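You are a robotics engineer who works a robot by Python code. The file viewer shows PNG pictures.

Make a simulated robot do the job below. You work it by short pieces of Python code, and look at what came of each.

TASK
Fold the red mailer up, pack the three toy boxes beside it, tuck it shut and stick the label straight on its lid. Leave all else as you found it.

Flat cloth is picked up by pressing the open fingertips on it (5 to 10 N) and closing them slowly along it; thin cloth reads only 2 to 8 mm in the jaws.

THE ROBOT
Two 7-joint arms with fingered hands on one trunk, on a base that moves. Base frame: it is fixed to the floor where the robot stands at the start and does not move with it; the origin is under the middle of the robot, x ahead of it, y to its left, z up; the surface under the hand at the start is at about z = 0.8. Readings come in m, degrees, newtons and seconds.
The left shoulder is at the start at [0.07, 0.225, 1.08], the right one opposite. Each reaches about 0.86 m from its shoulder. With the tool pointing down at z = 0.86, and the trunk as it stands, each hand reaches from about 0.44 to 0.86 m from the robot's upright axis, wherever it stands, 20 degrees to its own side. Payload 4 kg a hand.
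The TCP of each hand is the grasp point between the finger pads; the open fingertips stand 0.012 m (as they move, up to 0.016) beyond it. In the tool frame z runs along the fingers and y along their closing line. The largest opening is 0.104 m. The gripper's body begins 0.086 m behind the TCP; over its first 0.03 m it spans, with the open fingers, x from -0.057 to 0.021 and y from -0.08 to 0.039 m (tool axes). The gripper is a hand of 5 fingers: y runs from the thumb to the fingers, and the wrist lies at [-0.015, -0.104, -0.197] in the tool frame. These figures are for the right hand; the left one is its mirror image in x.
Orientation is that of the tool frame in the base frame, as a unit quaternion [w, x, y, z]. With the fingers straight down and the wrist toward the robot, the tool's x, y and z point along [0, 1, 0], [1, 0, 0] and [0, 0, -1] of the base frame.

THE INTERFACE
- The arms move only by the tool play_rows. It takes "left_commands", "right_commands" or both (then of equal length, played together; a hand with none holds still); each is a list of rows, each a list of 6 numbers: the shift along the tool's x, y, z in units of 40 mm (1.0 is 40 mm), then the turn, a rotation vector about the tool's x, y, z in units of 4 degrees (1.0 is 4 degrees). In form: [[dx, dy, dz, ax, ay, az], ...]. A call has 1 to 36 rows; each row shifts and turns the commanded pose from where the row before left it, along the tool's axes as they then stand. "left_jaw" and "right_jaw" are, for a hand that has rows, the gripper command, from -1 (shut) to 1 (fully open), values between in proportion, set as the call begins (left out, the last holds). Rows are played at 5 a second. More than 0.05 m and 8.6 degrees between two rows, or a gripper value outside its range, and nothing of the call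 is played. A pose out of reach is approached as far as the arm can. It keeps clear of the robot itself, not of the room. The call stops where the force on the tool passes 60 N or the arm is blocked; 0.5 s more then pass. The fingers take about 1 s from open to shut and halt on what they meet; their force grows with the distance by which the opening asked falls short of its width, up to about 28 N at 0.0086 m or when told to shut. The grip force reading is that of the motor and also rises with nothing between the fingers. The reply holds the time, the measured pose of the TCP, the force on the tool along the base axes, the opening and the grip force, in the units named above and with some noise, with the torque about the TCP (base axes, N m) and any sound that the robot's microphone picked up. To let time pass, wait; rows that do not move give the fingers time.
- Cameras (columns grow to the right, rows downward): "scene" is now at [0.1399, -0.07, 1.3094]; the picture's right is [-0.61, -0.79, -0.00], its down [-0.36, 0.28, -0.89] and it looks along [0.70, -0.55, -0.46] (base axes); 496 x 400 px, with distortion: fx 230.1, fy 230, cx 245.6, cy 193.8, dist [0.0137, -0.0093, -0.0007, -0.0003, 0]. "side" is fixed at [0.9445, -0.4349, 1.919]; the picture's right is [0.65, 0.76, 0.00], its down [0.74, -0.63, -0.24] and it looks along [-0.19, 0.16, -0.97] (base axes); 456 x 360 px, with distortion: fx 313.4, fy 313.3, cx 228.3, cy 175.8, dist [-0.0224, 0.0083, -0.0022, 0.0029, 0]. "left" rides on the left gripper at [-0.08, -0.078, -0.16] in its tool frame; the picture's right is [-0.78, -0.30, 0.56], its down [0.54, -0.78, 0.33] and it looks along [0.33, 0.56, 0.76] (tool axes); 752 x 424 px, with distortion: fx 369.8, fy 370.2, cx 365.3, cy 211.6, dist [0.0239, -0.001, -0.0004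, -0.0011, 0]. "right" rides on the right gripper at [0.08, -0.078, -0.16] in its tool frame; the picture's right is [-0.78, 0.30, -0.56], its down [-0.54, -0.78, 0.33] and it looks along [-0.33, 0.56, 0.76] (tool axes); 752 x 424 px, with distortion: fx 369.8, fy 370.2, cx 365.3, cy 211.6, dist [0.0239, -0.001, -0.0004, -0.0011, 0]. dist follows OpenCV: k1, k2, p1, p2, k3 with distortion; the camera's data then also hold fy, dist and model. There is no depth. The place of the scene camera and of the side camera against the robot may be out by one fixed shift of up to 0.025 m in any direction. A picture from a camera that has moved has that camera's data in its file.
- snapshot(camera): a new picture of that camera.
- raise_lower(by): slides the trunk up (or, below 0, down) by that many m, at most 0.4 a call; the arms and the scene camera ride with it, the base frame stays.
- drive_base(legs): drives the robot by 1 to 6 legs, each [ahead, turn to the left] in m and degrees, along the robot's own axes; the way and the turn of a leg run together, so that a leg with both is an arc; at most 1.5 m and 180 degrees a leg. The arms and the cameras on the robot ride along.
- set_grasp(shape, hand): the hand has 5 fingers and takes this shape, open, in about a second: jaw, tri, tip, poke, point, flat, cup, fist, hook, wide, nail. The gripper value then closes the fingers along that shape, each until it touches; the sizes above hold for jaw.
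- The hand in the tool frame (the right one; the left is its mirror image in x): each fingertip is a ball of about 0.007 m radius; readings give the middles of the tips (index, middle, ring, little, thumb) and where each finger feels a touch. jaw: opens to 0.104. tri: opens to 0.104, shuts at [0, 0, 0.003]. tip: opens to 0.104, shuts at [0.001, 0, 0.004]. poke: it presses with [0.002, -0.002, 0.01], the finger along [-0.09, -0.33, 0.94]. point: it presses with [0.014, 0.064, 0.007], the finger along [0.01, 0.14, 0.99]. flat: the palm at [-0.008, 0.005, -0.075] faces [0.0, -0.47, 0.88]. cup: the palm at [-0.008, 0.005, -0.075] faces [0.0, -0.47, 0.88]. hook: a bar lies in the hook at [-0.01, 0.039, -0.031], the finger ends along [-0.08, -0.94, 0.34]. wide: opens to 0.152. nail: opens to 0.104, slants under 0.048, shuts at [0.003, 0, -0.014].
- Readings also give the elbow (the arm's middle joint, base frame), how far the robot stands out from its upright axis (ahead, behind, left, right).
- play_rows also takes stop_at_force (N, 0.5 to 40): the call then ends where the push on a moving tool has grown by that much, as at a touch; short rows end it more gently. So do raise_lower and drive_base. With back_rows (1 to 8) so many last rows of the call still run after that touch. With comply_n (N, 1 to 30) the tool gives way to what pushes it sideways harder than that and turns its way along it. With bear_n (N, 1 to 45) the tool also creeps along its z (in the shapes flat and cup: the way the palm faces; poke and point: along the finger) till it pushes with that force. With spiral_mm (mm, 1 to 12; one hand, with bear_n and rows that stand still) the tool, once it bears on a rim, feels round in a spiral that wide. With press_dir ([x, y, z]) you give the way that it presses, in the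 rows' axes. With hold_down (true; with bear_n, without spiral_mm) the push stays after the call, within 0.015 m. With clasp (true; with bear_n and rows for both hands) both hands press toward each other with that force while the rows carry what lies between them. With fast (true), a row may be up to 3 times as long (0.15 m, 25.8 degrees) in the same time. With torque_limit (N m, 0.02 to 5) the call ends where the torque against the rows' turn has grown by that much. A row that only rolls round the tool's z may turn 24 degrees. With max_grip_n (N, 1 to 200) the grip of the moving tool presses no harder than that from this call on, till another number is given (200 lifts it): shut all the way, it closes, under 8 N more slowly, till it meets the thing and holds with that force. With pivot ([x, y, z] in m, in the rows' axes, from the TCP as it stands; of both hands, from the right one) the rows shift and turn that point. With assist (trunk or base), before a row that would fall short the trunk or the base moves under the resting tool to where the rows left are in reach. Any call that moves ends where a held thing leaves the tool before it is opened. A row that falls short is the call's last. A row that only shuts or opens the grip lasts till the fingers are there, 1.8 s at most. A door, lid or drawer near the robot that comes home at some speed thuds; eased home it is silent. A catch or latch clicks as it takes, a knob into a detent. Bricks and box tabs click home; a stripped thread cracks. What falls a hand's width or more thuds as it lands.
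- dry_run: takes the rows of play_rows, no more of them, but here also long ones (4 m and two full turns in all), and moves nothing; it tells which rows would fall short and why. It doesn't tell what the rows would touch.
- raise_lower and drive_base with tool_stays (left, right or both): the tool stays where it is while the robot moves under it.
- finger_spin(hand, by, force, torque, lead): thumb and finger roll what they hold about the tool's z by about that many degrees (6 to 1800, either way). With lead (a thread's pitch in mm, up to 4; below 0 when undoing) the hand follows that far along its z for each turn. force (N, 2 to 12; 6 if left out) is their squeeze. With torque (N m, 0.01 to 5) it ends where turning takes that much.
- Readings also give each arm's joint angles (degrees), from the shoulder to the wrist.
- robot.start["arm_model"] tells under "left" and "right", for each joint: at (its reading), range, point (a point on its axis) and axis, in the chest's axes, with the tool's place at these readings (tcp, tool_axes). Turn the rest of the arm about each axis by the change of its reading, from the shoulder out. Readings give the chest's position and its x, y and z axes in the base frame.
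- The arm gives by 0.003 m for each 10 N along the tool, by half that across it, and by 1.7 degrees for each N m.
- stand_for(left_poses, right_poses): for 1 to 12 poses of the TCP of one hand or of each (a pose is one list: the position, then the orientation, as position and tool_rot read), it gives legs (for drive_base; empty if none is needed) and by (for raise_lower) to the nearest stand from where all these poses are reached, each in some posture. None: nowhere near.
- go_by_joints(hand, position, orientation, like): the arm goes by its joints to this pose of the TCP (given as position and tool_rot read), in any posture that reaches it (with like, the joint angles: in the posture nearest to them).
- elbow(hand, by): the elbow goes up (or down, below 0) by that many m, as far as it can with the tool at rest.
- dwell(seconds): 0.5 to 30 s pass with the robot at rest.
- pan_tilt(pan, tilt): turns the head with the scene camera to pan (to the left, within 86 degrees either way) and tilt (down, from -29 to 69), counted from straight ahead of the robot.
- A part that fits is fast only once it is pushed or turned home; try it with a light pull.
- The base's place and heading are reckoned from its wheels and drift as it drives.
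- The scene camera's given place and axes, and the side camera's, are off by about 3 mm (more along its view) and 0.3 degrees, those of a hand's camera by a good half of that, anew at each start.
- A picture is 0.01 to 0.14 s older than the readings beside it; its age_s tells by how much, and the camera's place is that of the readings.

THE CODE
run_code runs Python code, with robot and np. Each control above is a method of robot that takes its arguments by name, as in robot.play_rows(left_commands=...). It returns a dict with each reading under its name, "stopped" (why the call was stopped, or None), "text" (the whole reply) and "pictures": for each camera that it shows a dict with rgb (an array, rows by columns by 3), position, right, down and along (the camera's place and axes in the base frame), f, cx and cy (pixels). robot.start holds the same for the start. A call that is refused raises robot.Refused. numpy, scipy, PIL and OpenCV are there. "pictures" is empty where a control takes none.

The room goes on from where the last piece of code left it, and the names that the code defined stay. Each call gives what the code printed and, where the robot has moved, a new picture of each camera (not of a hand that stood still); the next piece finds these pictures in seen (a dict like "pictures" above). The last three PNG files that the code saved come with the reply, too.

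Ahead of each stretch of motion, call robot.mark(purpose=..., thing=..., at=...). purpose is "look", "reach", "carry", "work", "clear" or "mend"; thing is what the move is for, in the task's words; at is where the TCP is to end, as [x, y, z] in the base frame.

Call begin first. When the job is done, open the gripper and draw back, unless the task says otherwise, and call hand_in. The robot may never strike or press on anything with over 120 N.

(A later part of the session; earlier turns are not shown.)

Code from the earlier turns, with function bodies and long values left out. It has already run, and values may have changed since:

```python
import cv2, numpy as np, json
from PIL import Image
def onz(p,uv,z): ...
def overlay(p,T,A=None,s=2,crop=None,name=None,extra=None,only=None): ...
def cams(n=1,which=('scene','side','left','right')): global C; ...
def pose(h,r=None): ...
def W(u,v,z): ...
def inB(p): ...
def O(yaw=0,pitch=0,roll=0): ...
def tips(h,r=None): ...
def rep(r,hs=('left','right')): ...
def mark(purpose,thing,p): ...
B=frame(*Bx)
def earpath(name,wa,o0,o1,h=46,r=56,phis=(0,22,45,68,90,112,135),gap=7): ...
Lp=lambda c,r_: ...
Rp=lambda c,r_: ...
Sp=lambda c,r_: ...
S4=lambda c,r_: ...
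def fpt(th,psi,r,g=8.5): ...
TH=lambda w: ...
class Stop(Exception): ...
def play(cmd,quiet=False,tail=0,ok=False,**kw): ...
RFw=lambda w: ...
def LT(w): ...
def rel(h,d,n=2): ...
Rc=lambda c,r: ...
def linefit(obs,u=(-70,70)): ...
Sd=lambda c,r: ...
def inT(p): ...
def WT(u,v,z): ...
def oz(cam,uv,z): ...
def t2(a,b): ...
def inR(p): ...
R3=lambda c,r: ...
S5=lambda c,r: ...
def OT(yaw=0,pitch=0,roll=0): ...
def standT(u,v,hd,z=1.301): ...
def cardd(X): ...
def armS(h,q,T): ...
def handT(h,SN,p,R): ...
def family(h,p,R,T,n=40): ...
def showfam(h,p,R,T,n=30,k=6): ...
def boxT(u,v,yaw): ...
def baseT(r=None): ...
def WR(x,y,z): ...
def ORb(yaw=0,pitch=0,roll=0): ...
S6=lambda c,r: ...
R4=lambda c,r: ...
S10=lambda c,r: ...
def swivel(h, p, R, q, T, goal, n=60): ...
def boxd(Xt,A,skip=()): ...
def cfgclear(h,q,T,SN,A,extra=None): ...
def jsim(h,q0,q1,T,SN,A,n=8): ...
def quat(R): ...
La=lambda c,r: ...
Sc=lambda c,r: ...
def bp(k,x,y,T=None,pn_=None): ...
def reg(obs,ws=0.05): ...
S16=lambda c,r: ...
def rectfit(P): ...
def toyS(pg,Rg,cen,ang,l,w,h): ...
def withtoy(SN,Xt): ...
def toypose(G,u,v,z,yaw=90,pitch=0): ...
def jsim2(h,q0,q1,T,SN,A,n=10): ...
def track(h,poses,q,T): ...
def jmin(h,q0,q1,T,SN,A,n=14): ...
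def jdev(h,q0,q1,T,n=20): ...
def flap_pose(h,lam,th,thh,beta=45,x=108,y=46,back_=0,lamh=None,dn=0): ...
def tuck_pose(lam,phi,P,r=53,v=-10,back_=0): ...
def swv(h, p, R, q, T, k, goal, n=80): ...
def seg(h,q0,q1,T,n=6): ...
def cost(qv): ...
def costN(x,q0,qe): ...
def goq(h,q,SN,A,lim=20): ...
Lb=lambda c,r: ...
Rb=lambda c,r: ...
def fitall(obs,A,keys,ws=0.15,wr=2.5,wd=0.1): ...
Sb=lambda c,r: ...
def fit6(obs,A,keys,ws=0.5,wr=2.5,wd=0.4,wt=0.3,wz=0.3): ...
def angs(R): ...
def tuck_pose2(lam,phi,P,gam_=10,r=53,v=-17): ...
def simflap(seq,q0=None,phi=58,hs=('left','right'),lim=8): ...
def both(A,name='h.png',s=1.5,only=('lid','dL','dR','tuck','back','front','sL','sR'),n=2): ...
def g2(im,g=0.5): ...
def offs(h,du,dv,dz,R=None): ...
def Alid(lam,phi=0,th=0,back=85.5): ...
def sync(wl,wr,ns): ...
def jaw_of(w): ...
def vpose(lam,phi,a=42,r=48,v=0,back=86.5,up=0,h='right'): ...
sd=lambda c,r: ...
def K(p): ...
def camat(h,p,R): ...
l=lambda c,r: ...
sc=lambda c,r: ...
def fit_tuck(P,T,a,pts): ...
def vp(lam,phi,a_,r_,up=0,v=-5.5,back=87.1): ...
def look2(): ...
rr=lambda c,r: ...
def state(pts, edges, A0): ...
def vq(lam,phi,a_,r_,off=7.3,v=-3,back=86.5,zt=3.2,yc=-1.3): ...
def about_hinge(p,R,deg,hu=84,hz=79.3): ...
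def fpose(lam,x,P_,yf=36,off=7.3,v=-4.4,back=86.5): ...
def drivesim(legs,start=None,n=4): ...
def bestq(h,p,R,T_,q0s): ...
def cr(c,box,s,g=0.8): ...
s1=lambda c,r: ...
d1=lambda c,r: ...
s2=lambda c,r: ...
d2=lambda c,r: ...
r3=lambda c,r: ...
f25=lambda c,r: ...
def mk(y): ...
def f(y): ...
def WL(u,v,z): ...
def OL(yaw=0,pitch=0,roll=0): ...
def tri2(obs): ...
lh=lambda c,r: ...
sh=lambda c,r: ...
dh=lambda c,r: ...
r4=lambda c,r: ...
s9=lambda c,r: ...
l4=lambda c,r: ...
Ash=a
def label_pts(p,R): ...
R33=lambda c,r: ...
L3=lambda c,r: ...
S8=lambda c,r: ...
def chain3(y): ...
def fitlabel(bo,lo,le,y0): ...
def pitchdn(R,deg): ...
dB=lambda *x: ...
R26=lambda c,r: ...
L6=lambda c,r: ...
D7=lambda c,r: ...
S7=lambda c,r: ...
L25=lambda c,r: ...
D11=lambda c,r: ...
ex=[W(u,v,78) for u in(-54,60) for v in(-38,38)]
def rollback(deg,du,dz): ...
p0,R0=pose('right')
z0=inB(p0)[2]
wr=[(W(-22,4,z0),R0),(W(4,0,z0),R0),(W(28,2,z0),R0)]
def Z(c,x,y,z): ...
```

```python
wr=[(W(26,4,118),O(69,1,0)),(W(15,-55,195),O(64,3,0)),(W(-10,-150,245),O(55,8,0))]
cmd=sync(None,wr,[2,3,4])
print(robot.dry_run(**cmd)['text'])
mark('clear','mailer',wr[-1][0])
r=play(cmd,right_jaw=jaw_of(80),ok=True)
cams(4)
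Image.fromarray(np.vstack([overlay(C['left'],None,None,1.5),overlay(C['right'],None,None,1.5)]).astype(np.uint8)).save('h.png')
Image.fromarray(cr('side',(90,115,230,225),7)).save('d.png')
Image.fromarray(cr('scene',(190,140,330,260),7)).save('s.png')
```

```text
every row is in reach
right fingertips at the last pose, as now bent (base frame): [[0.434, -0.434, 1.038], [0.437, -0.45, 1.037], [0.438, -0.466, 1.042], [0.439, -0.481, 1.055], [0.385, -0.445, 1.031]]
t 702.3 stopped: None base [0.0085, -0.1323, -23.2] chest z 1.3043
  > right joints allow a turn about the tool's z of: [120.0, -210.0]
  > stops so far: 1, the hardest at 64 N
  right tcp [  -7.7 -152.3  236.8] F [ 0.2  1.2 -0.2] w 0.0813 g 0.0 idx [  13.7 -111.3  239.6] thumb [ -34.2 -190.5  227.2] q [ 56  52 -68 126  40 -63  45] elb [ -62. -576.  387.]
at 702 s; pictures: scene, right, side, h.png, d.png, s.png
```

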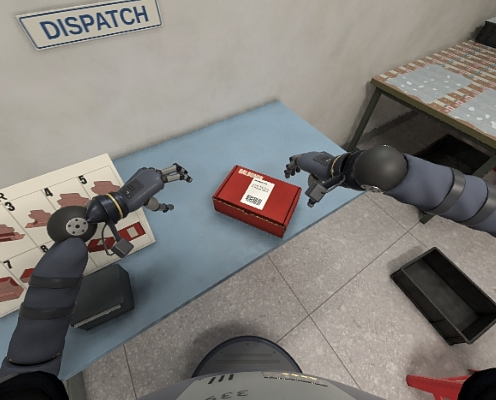

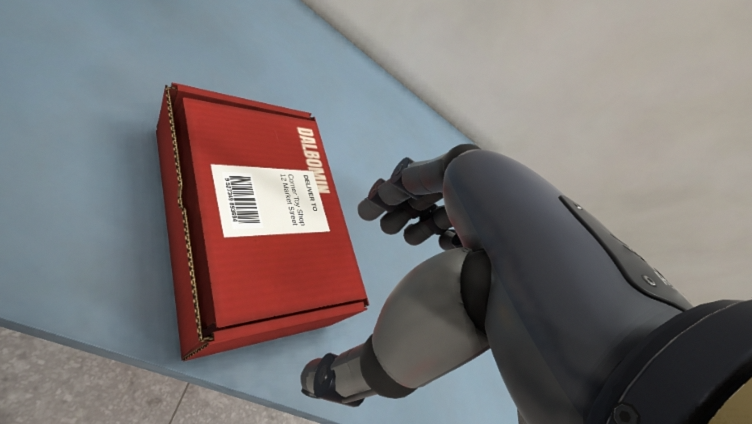

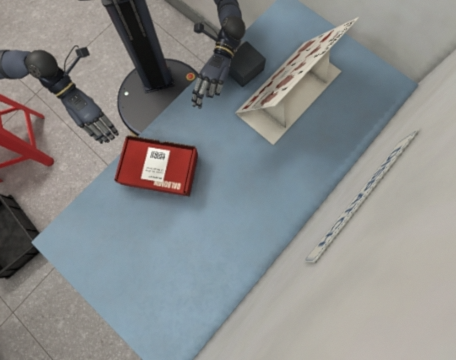

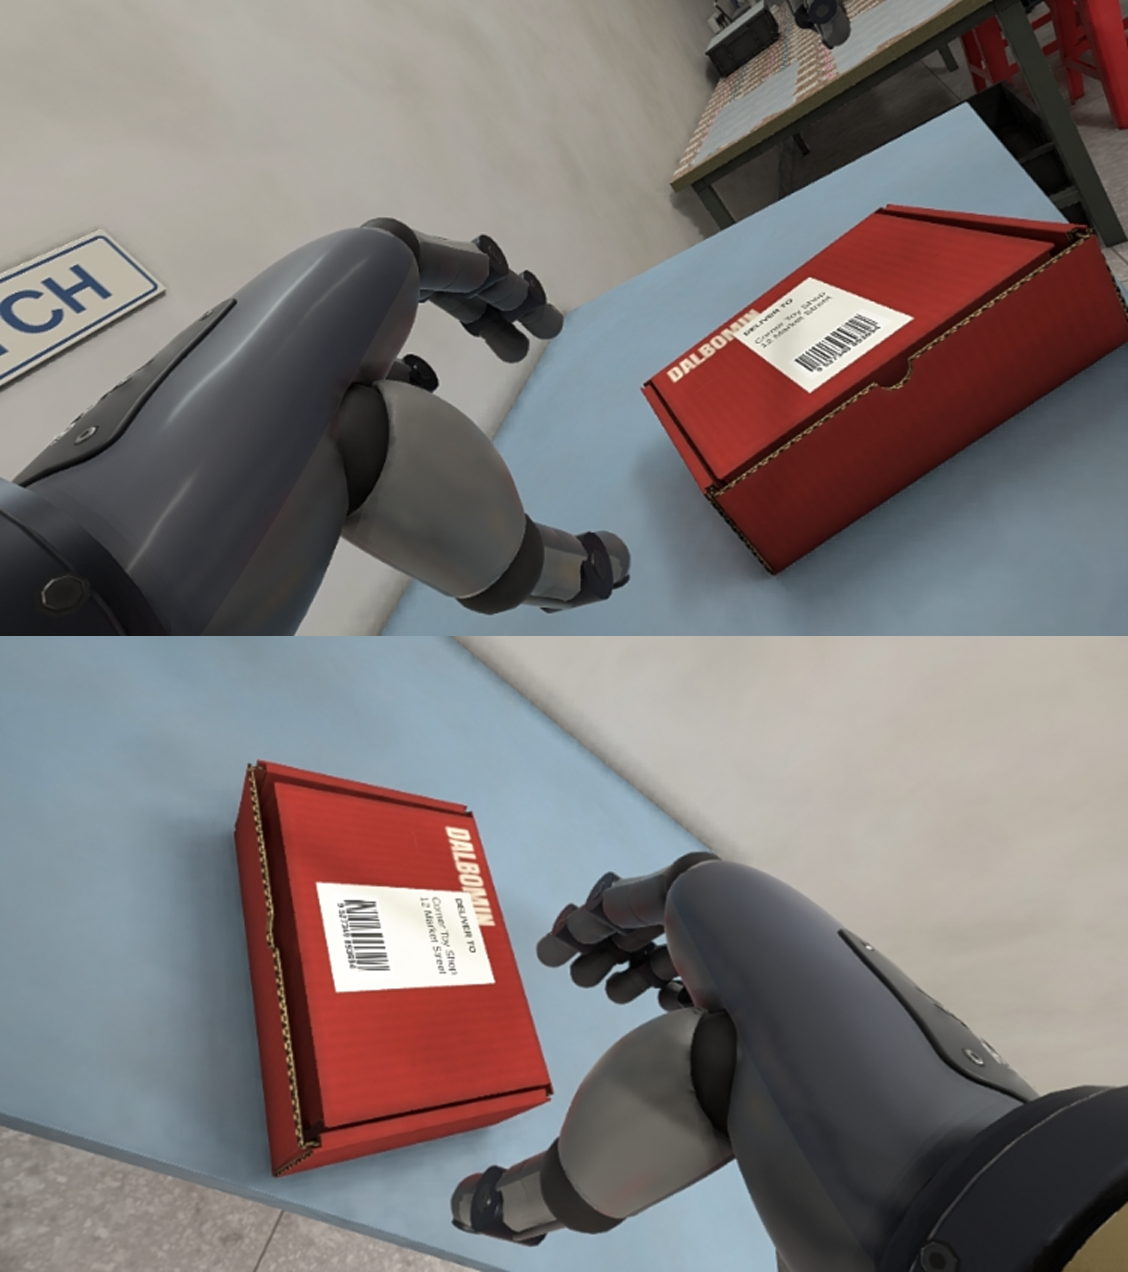

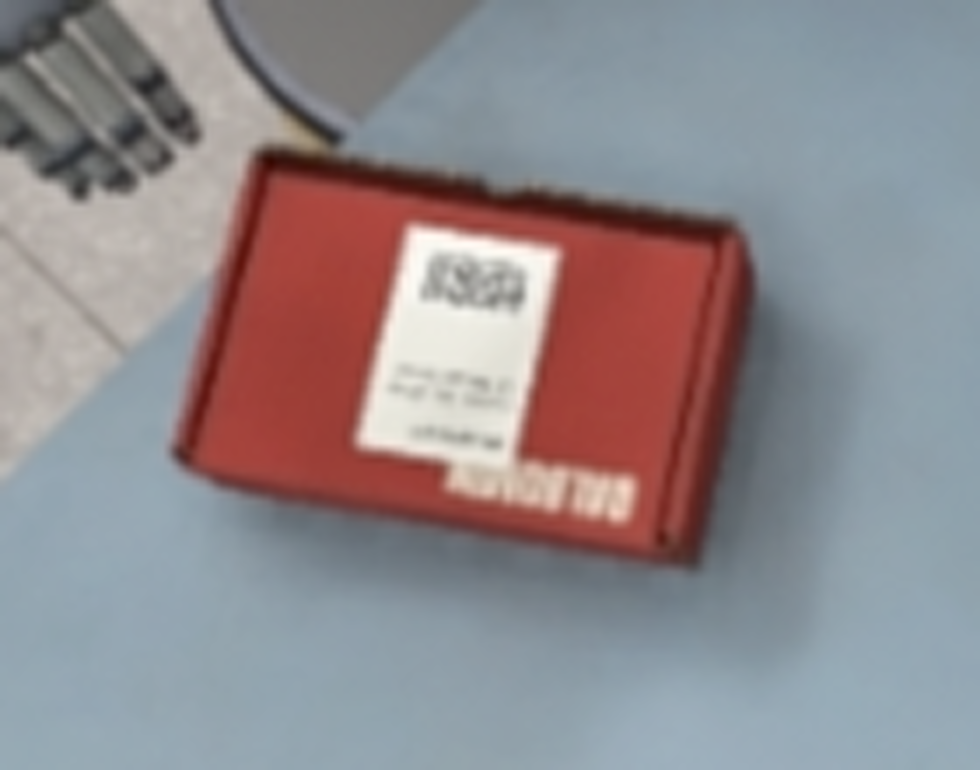

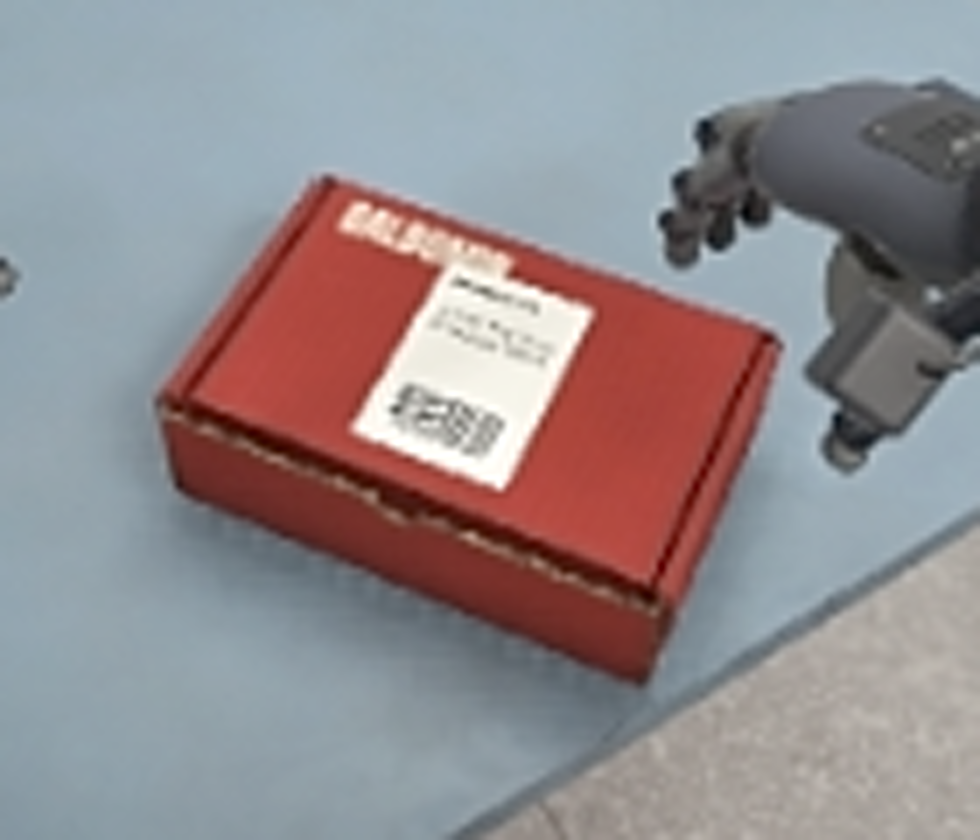

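```python
Cb=C
r=robot.dwell(seconds=3); rep(r)
cams(4)
def ang(a,b): d=b-a; return np.degrees(np.arctan2(d[1],d[0]))
lab=[Z('right',316,882,78),Z('right',336,992,78),Z('right',495,983,80)]
lid=[Z('right',274,783,77.5),Z('right',325,1127,77.5),Z('right',548,1085,81),Z('right',470,815,81)]
print(lab,lid)
print('label near edge',ang(lab[1],lab[0]),'lid front edge',ang(lid[1],lid[0]),'label side',ang(lab[1],lab[2]),'lid side',ang(lid[1],lid[2]))
for c in('left','right'): print(c,'change',np.abs(cv2.GaussianBlur(np.asarray(C[c]['rgb'],np.float32),(0,0),1.5)-cv2.GaussianBlur(np.asarray(Cb[c]['rgb'],np.float32),(0,0),1.5)).max())
Image.fromarray(np.vstack([cr('left',(420,130,750,290),3.5)[:, :1150],cr('right',(130,70,460,260),3.5)[:, :1150]])).save('h.png')
s0=np.asarray(robot.start['pictures']['side']['rgb']); s1=np.asarray(C['side']['rgb']).astype(np.uint8)
Image.fromarray(cv2.resize(np.hstack([s0,s1]),None,fx=2,fy=2,interpolation=cv2.INTER_CUBIC)).save('d.png')
Image.fromarray(cr('scene',(0,140,170,340),5)).save('s.png')
```

```text
t 705.3 stopped: None base [0.0085, -0.1323, -23.2] chest z 1.3042
  > left_mean force: [0.01, -0.04, -0.09]
  > right_mean force: [0.11, -0.02, 0.02]
  > stops so far: 1, the hardest at 64 N
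  left tcp [-150.4  116.5  224.3] F [0.1 0.1 0.5] w 0.07 g 0.1 idx [-117.1  100.7  247. ] thumb [-181.8  124.   195.5] q [  -6   24    5  122 -113   50  143] elb [-620.   75.  202.]
  right tcp [  -6.9 -152.3  236.5] F [-0.9 -0.3 -0.1] w 0.0813 g 0.1 idx [  14.3 -111.3  239.2] thumb [ -33.5 -190.7  227. ] q [ 56  52 -68 125  40 -63  45] elb [ -60. -577.  385.]
[array([-13.1,  15.6,  78. ]), array([-10.4, -59.8,  78. ]), array([103.4, -55.5,  80. ])] [array([-30.8,  89.4,  77.5]), array([ -25.4, -135.9,   77.5]), array([ 126.3, -133.9,   81. ]), array([119.8,  97.1,  81. ])]
label near edge 92.05082934884675 lid front edge 91.37300480965008 label side 2.163925305087262 lid side 0.7553389614398914
left change 49.17598
right change 43.105637
at 705 s; pictures: scene, side, h.png, d.png, s.png
```

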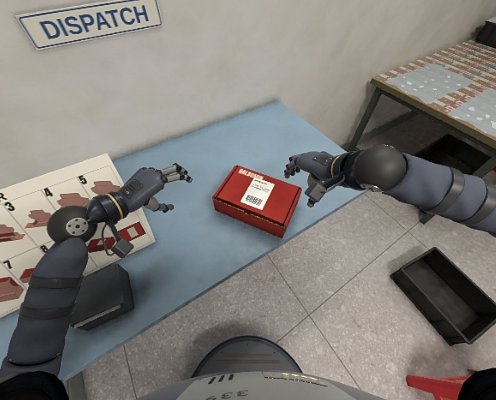

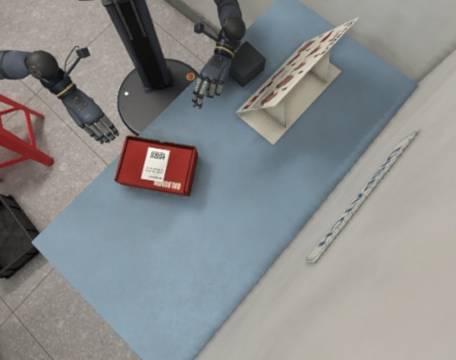

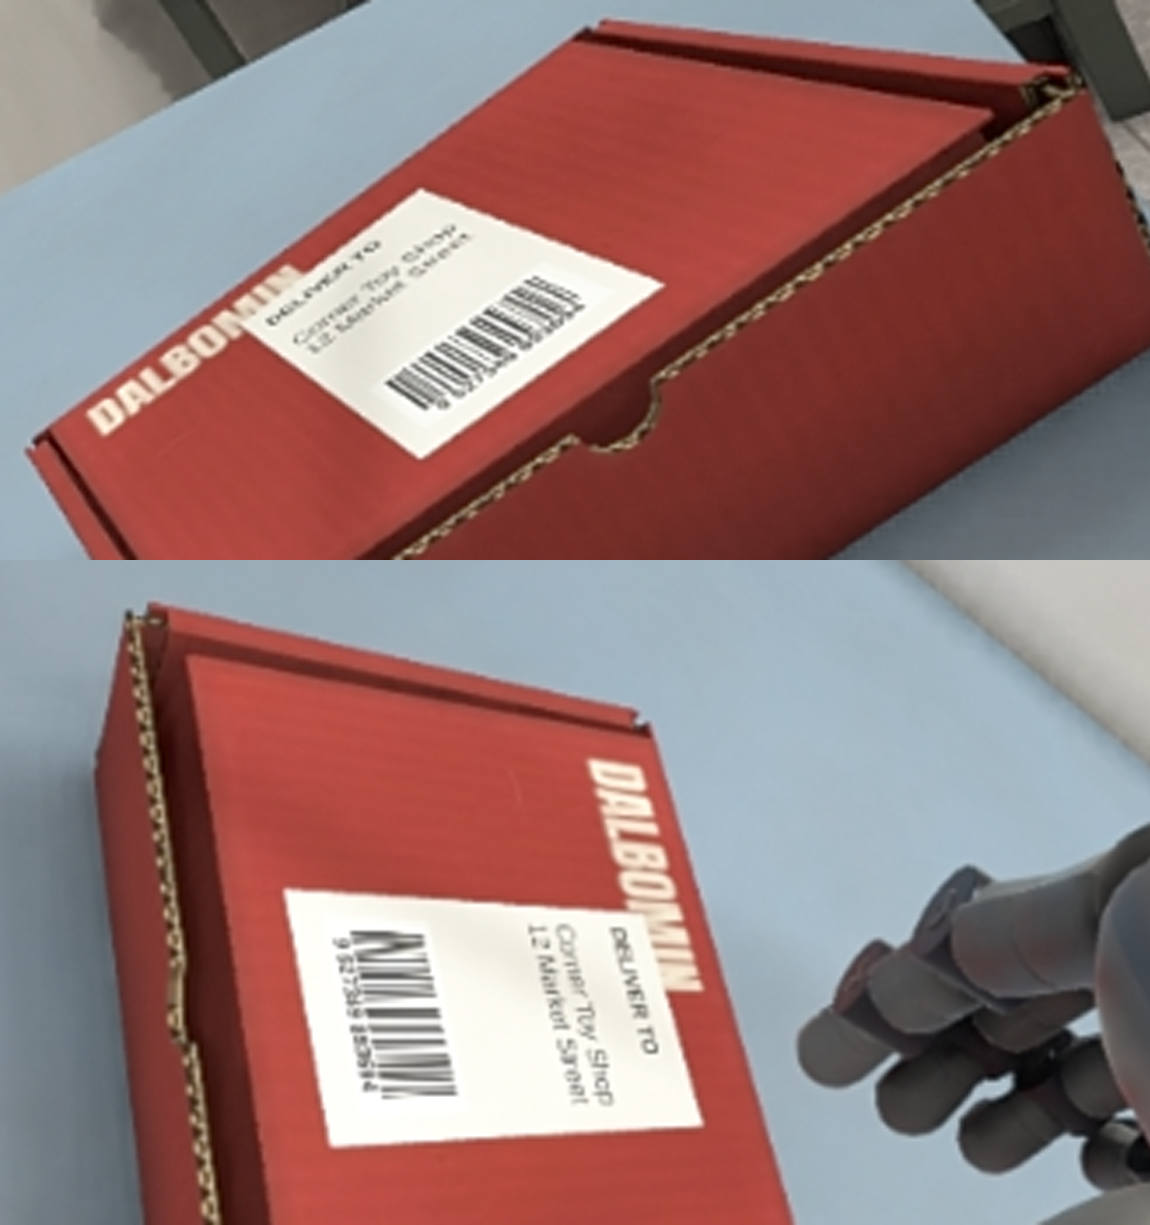

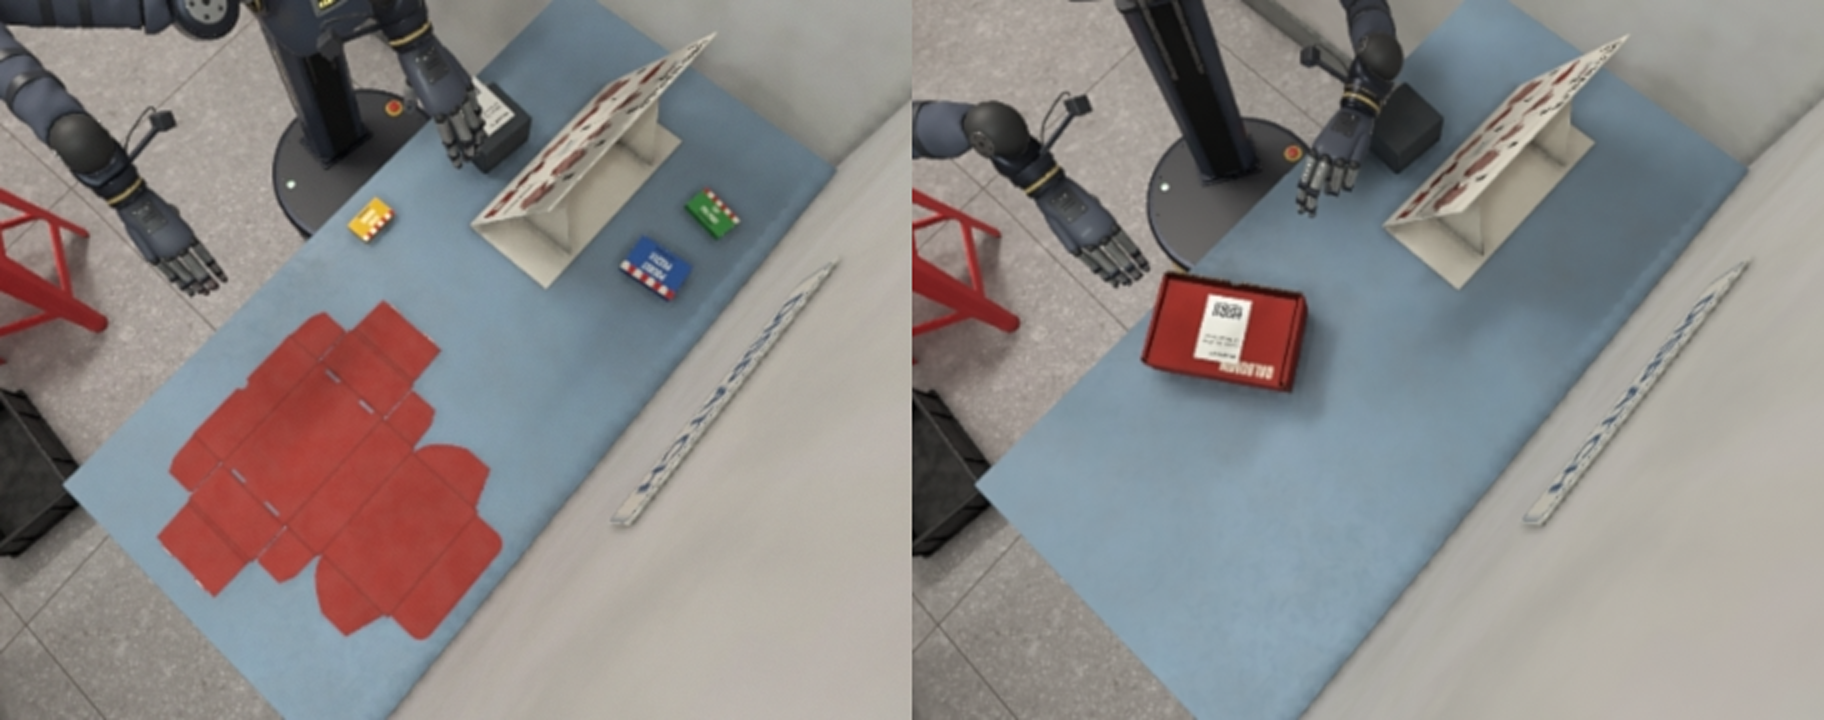

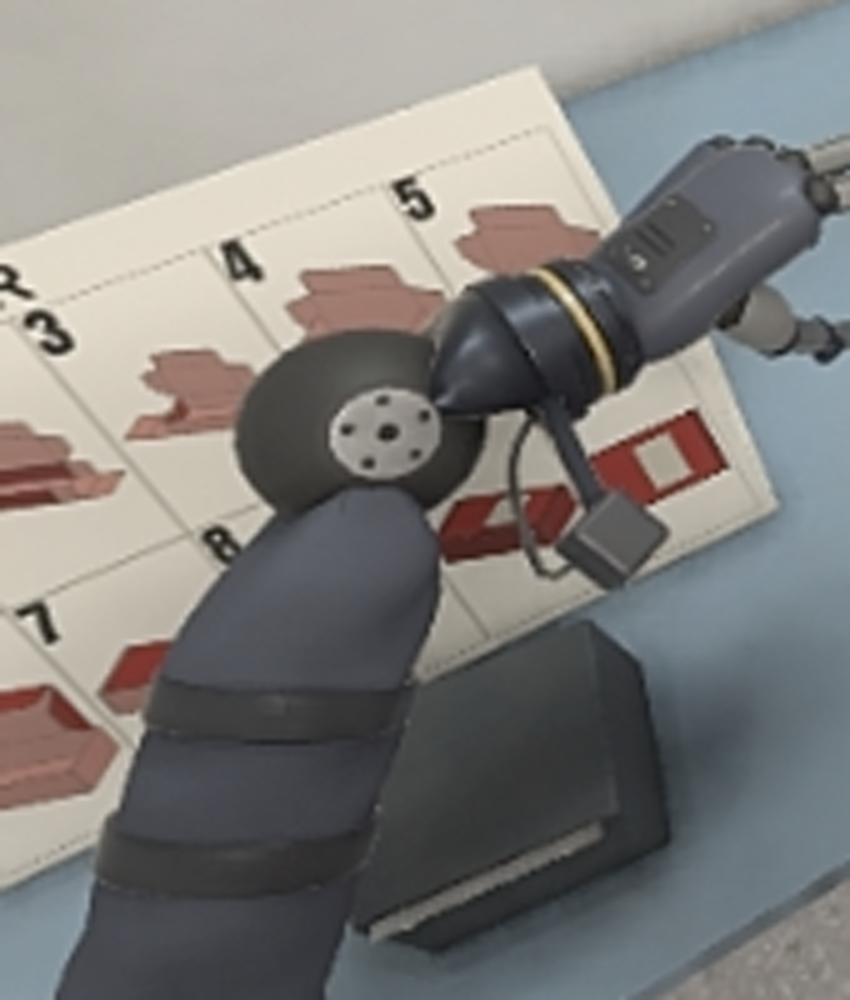

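Request:
hand_in()

```text
Handed in.
```

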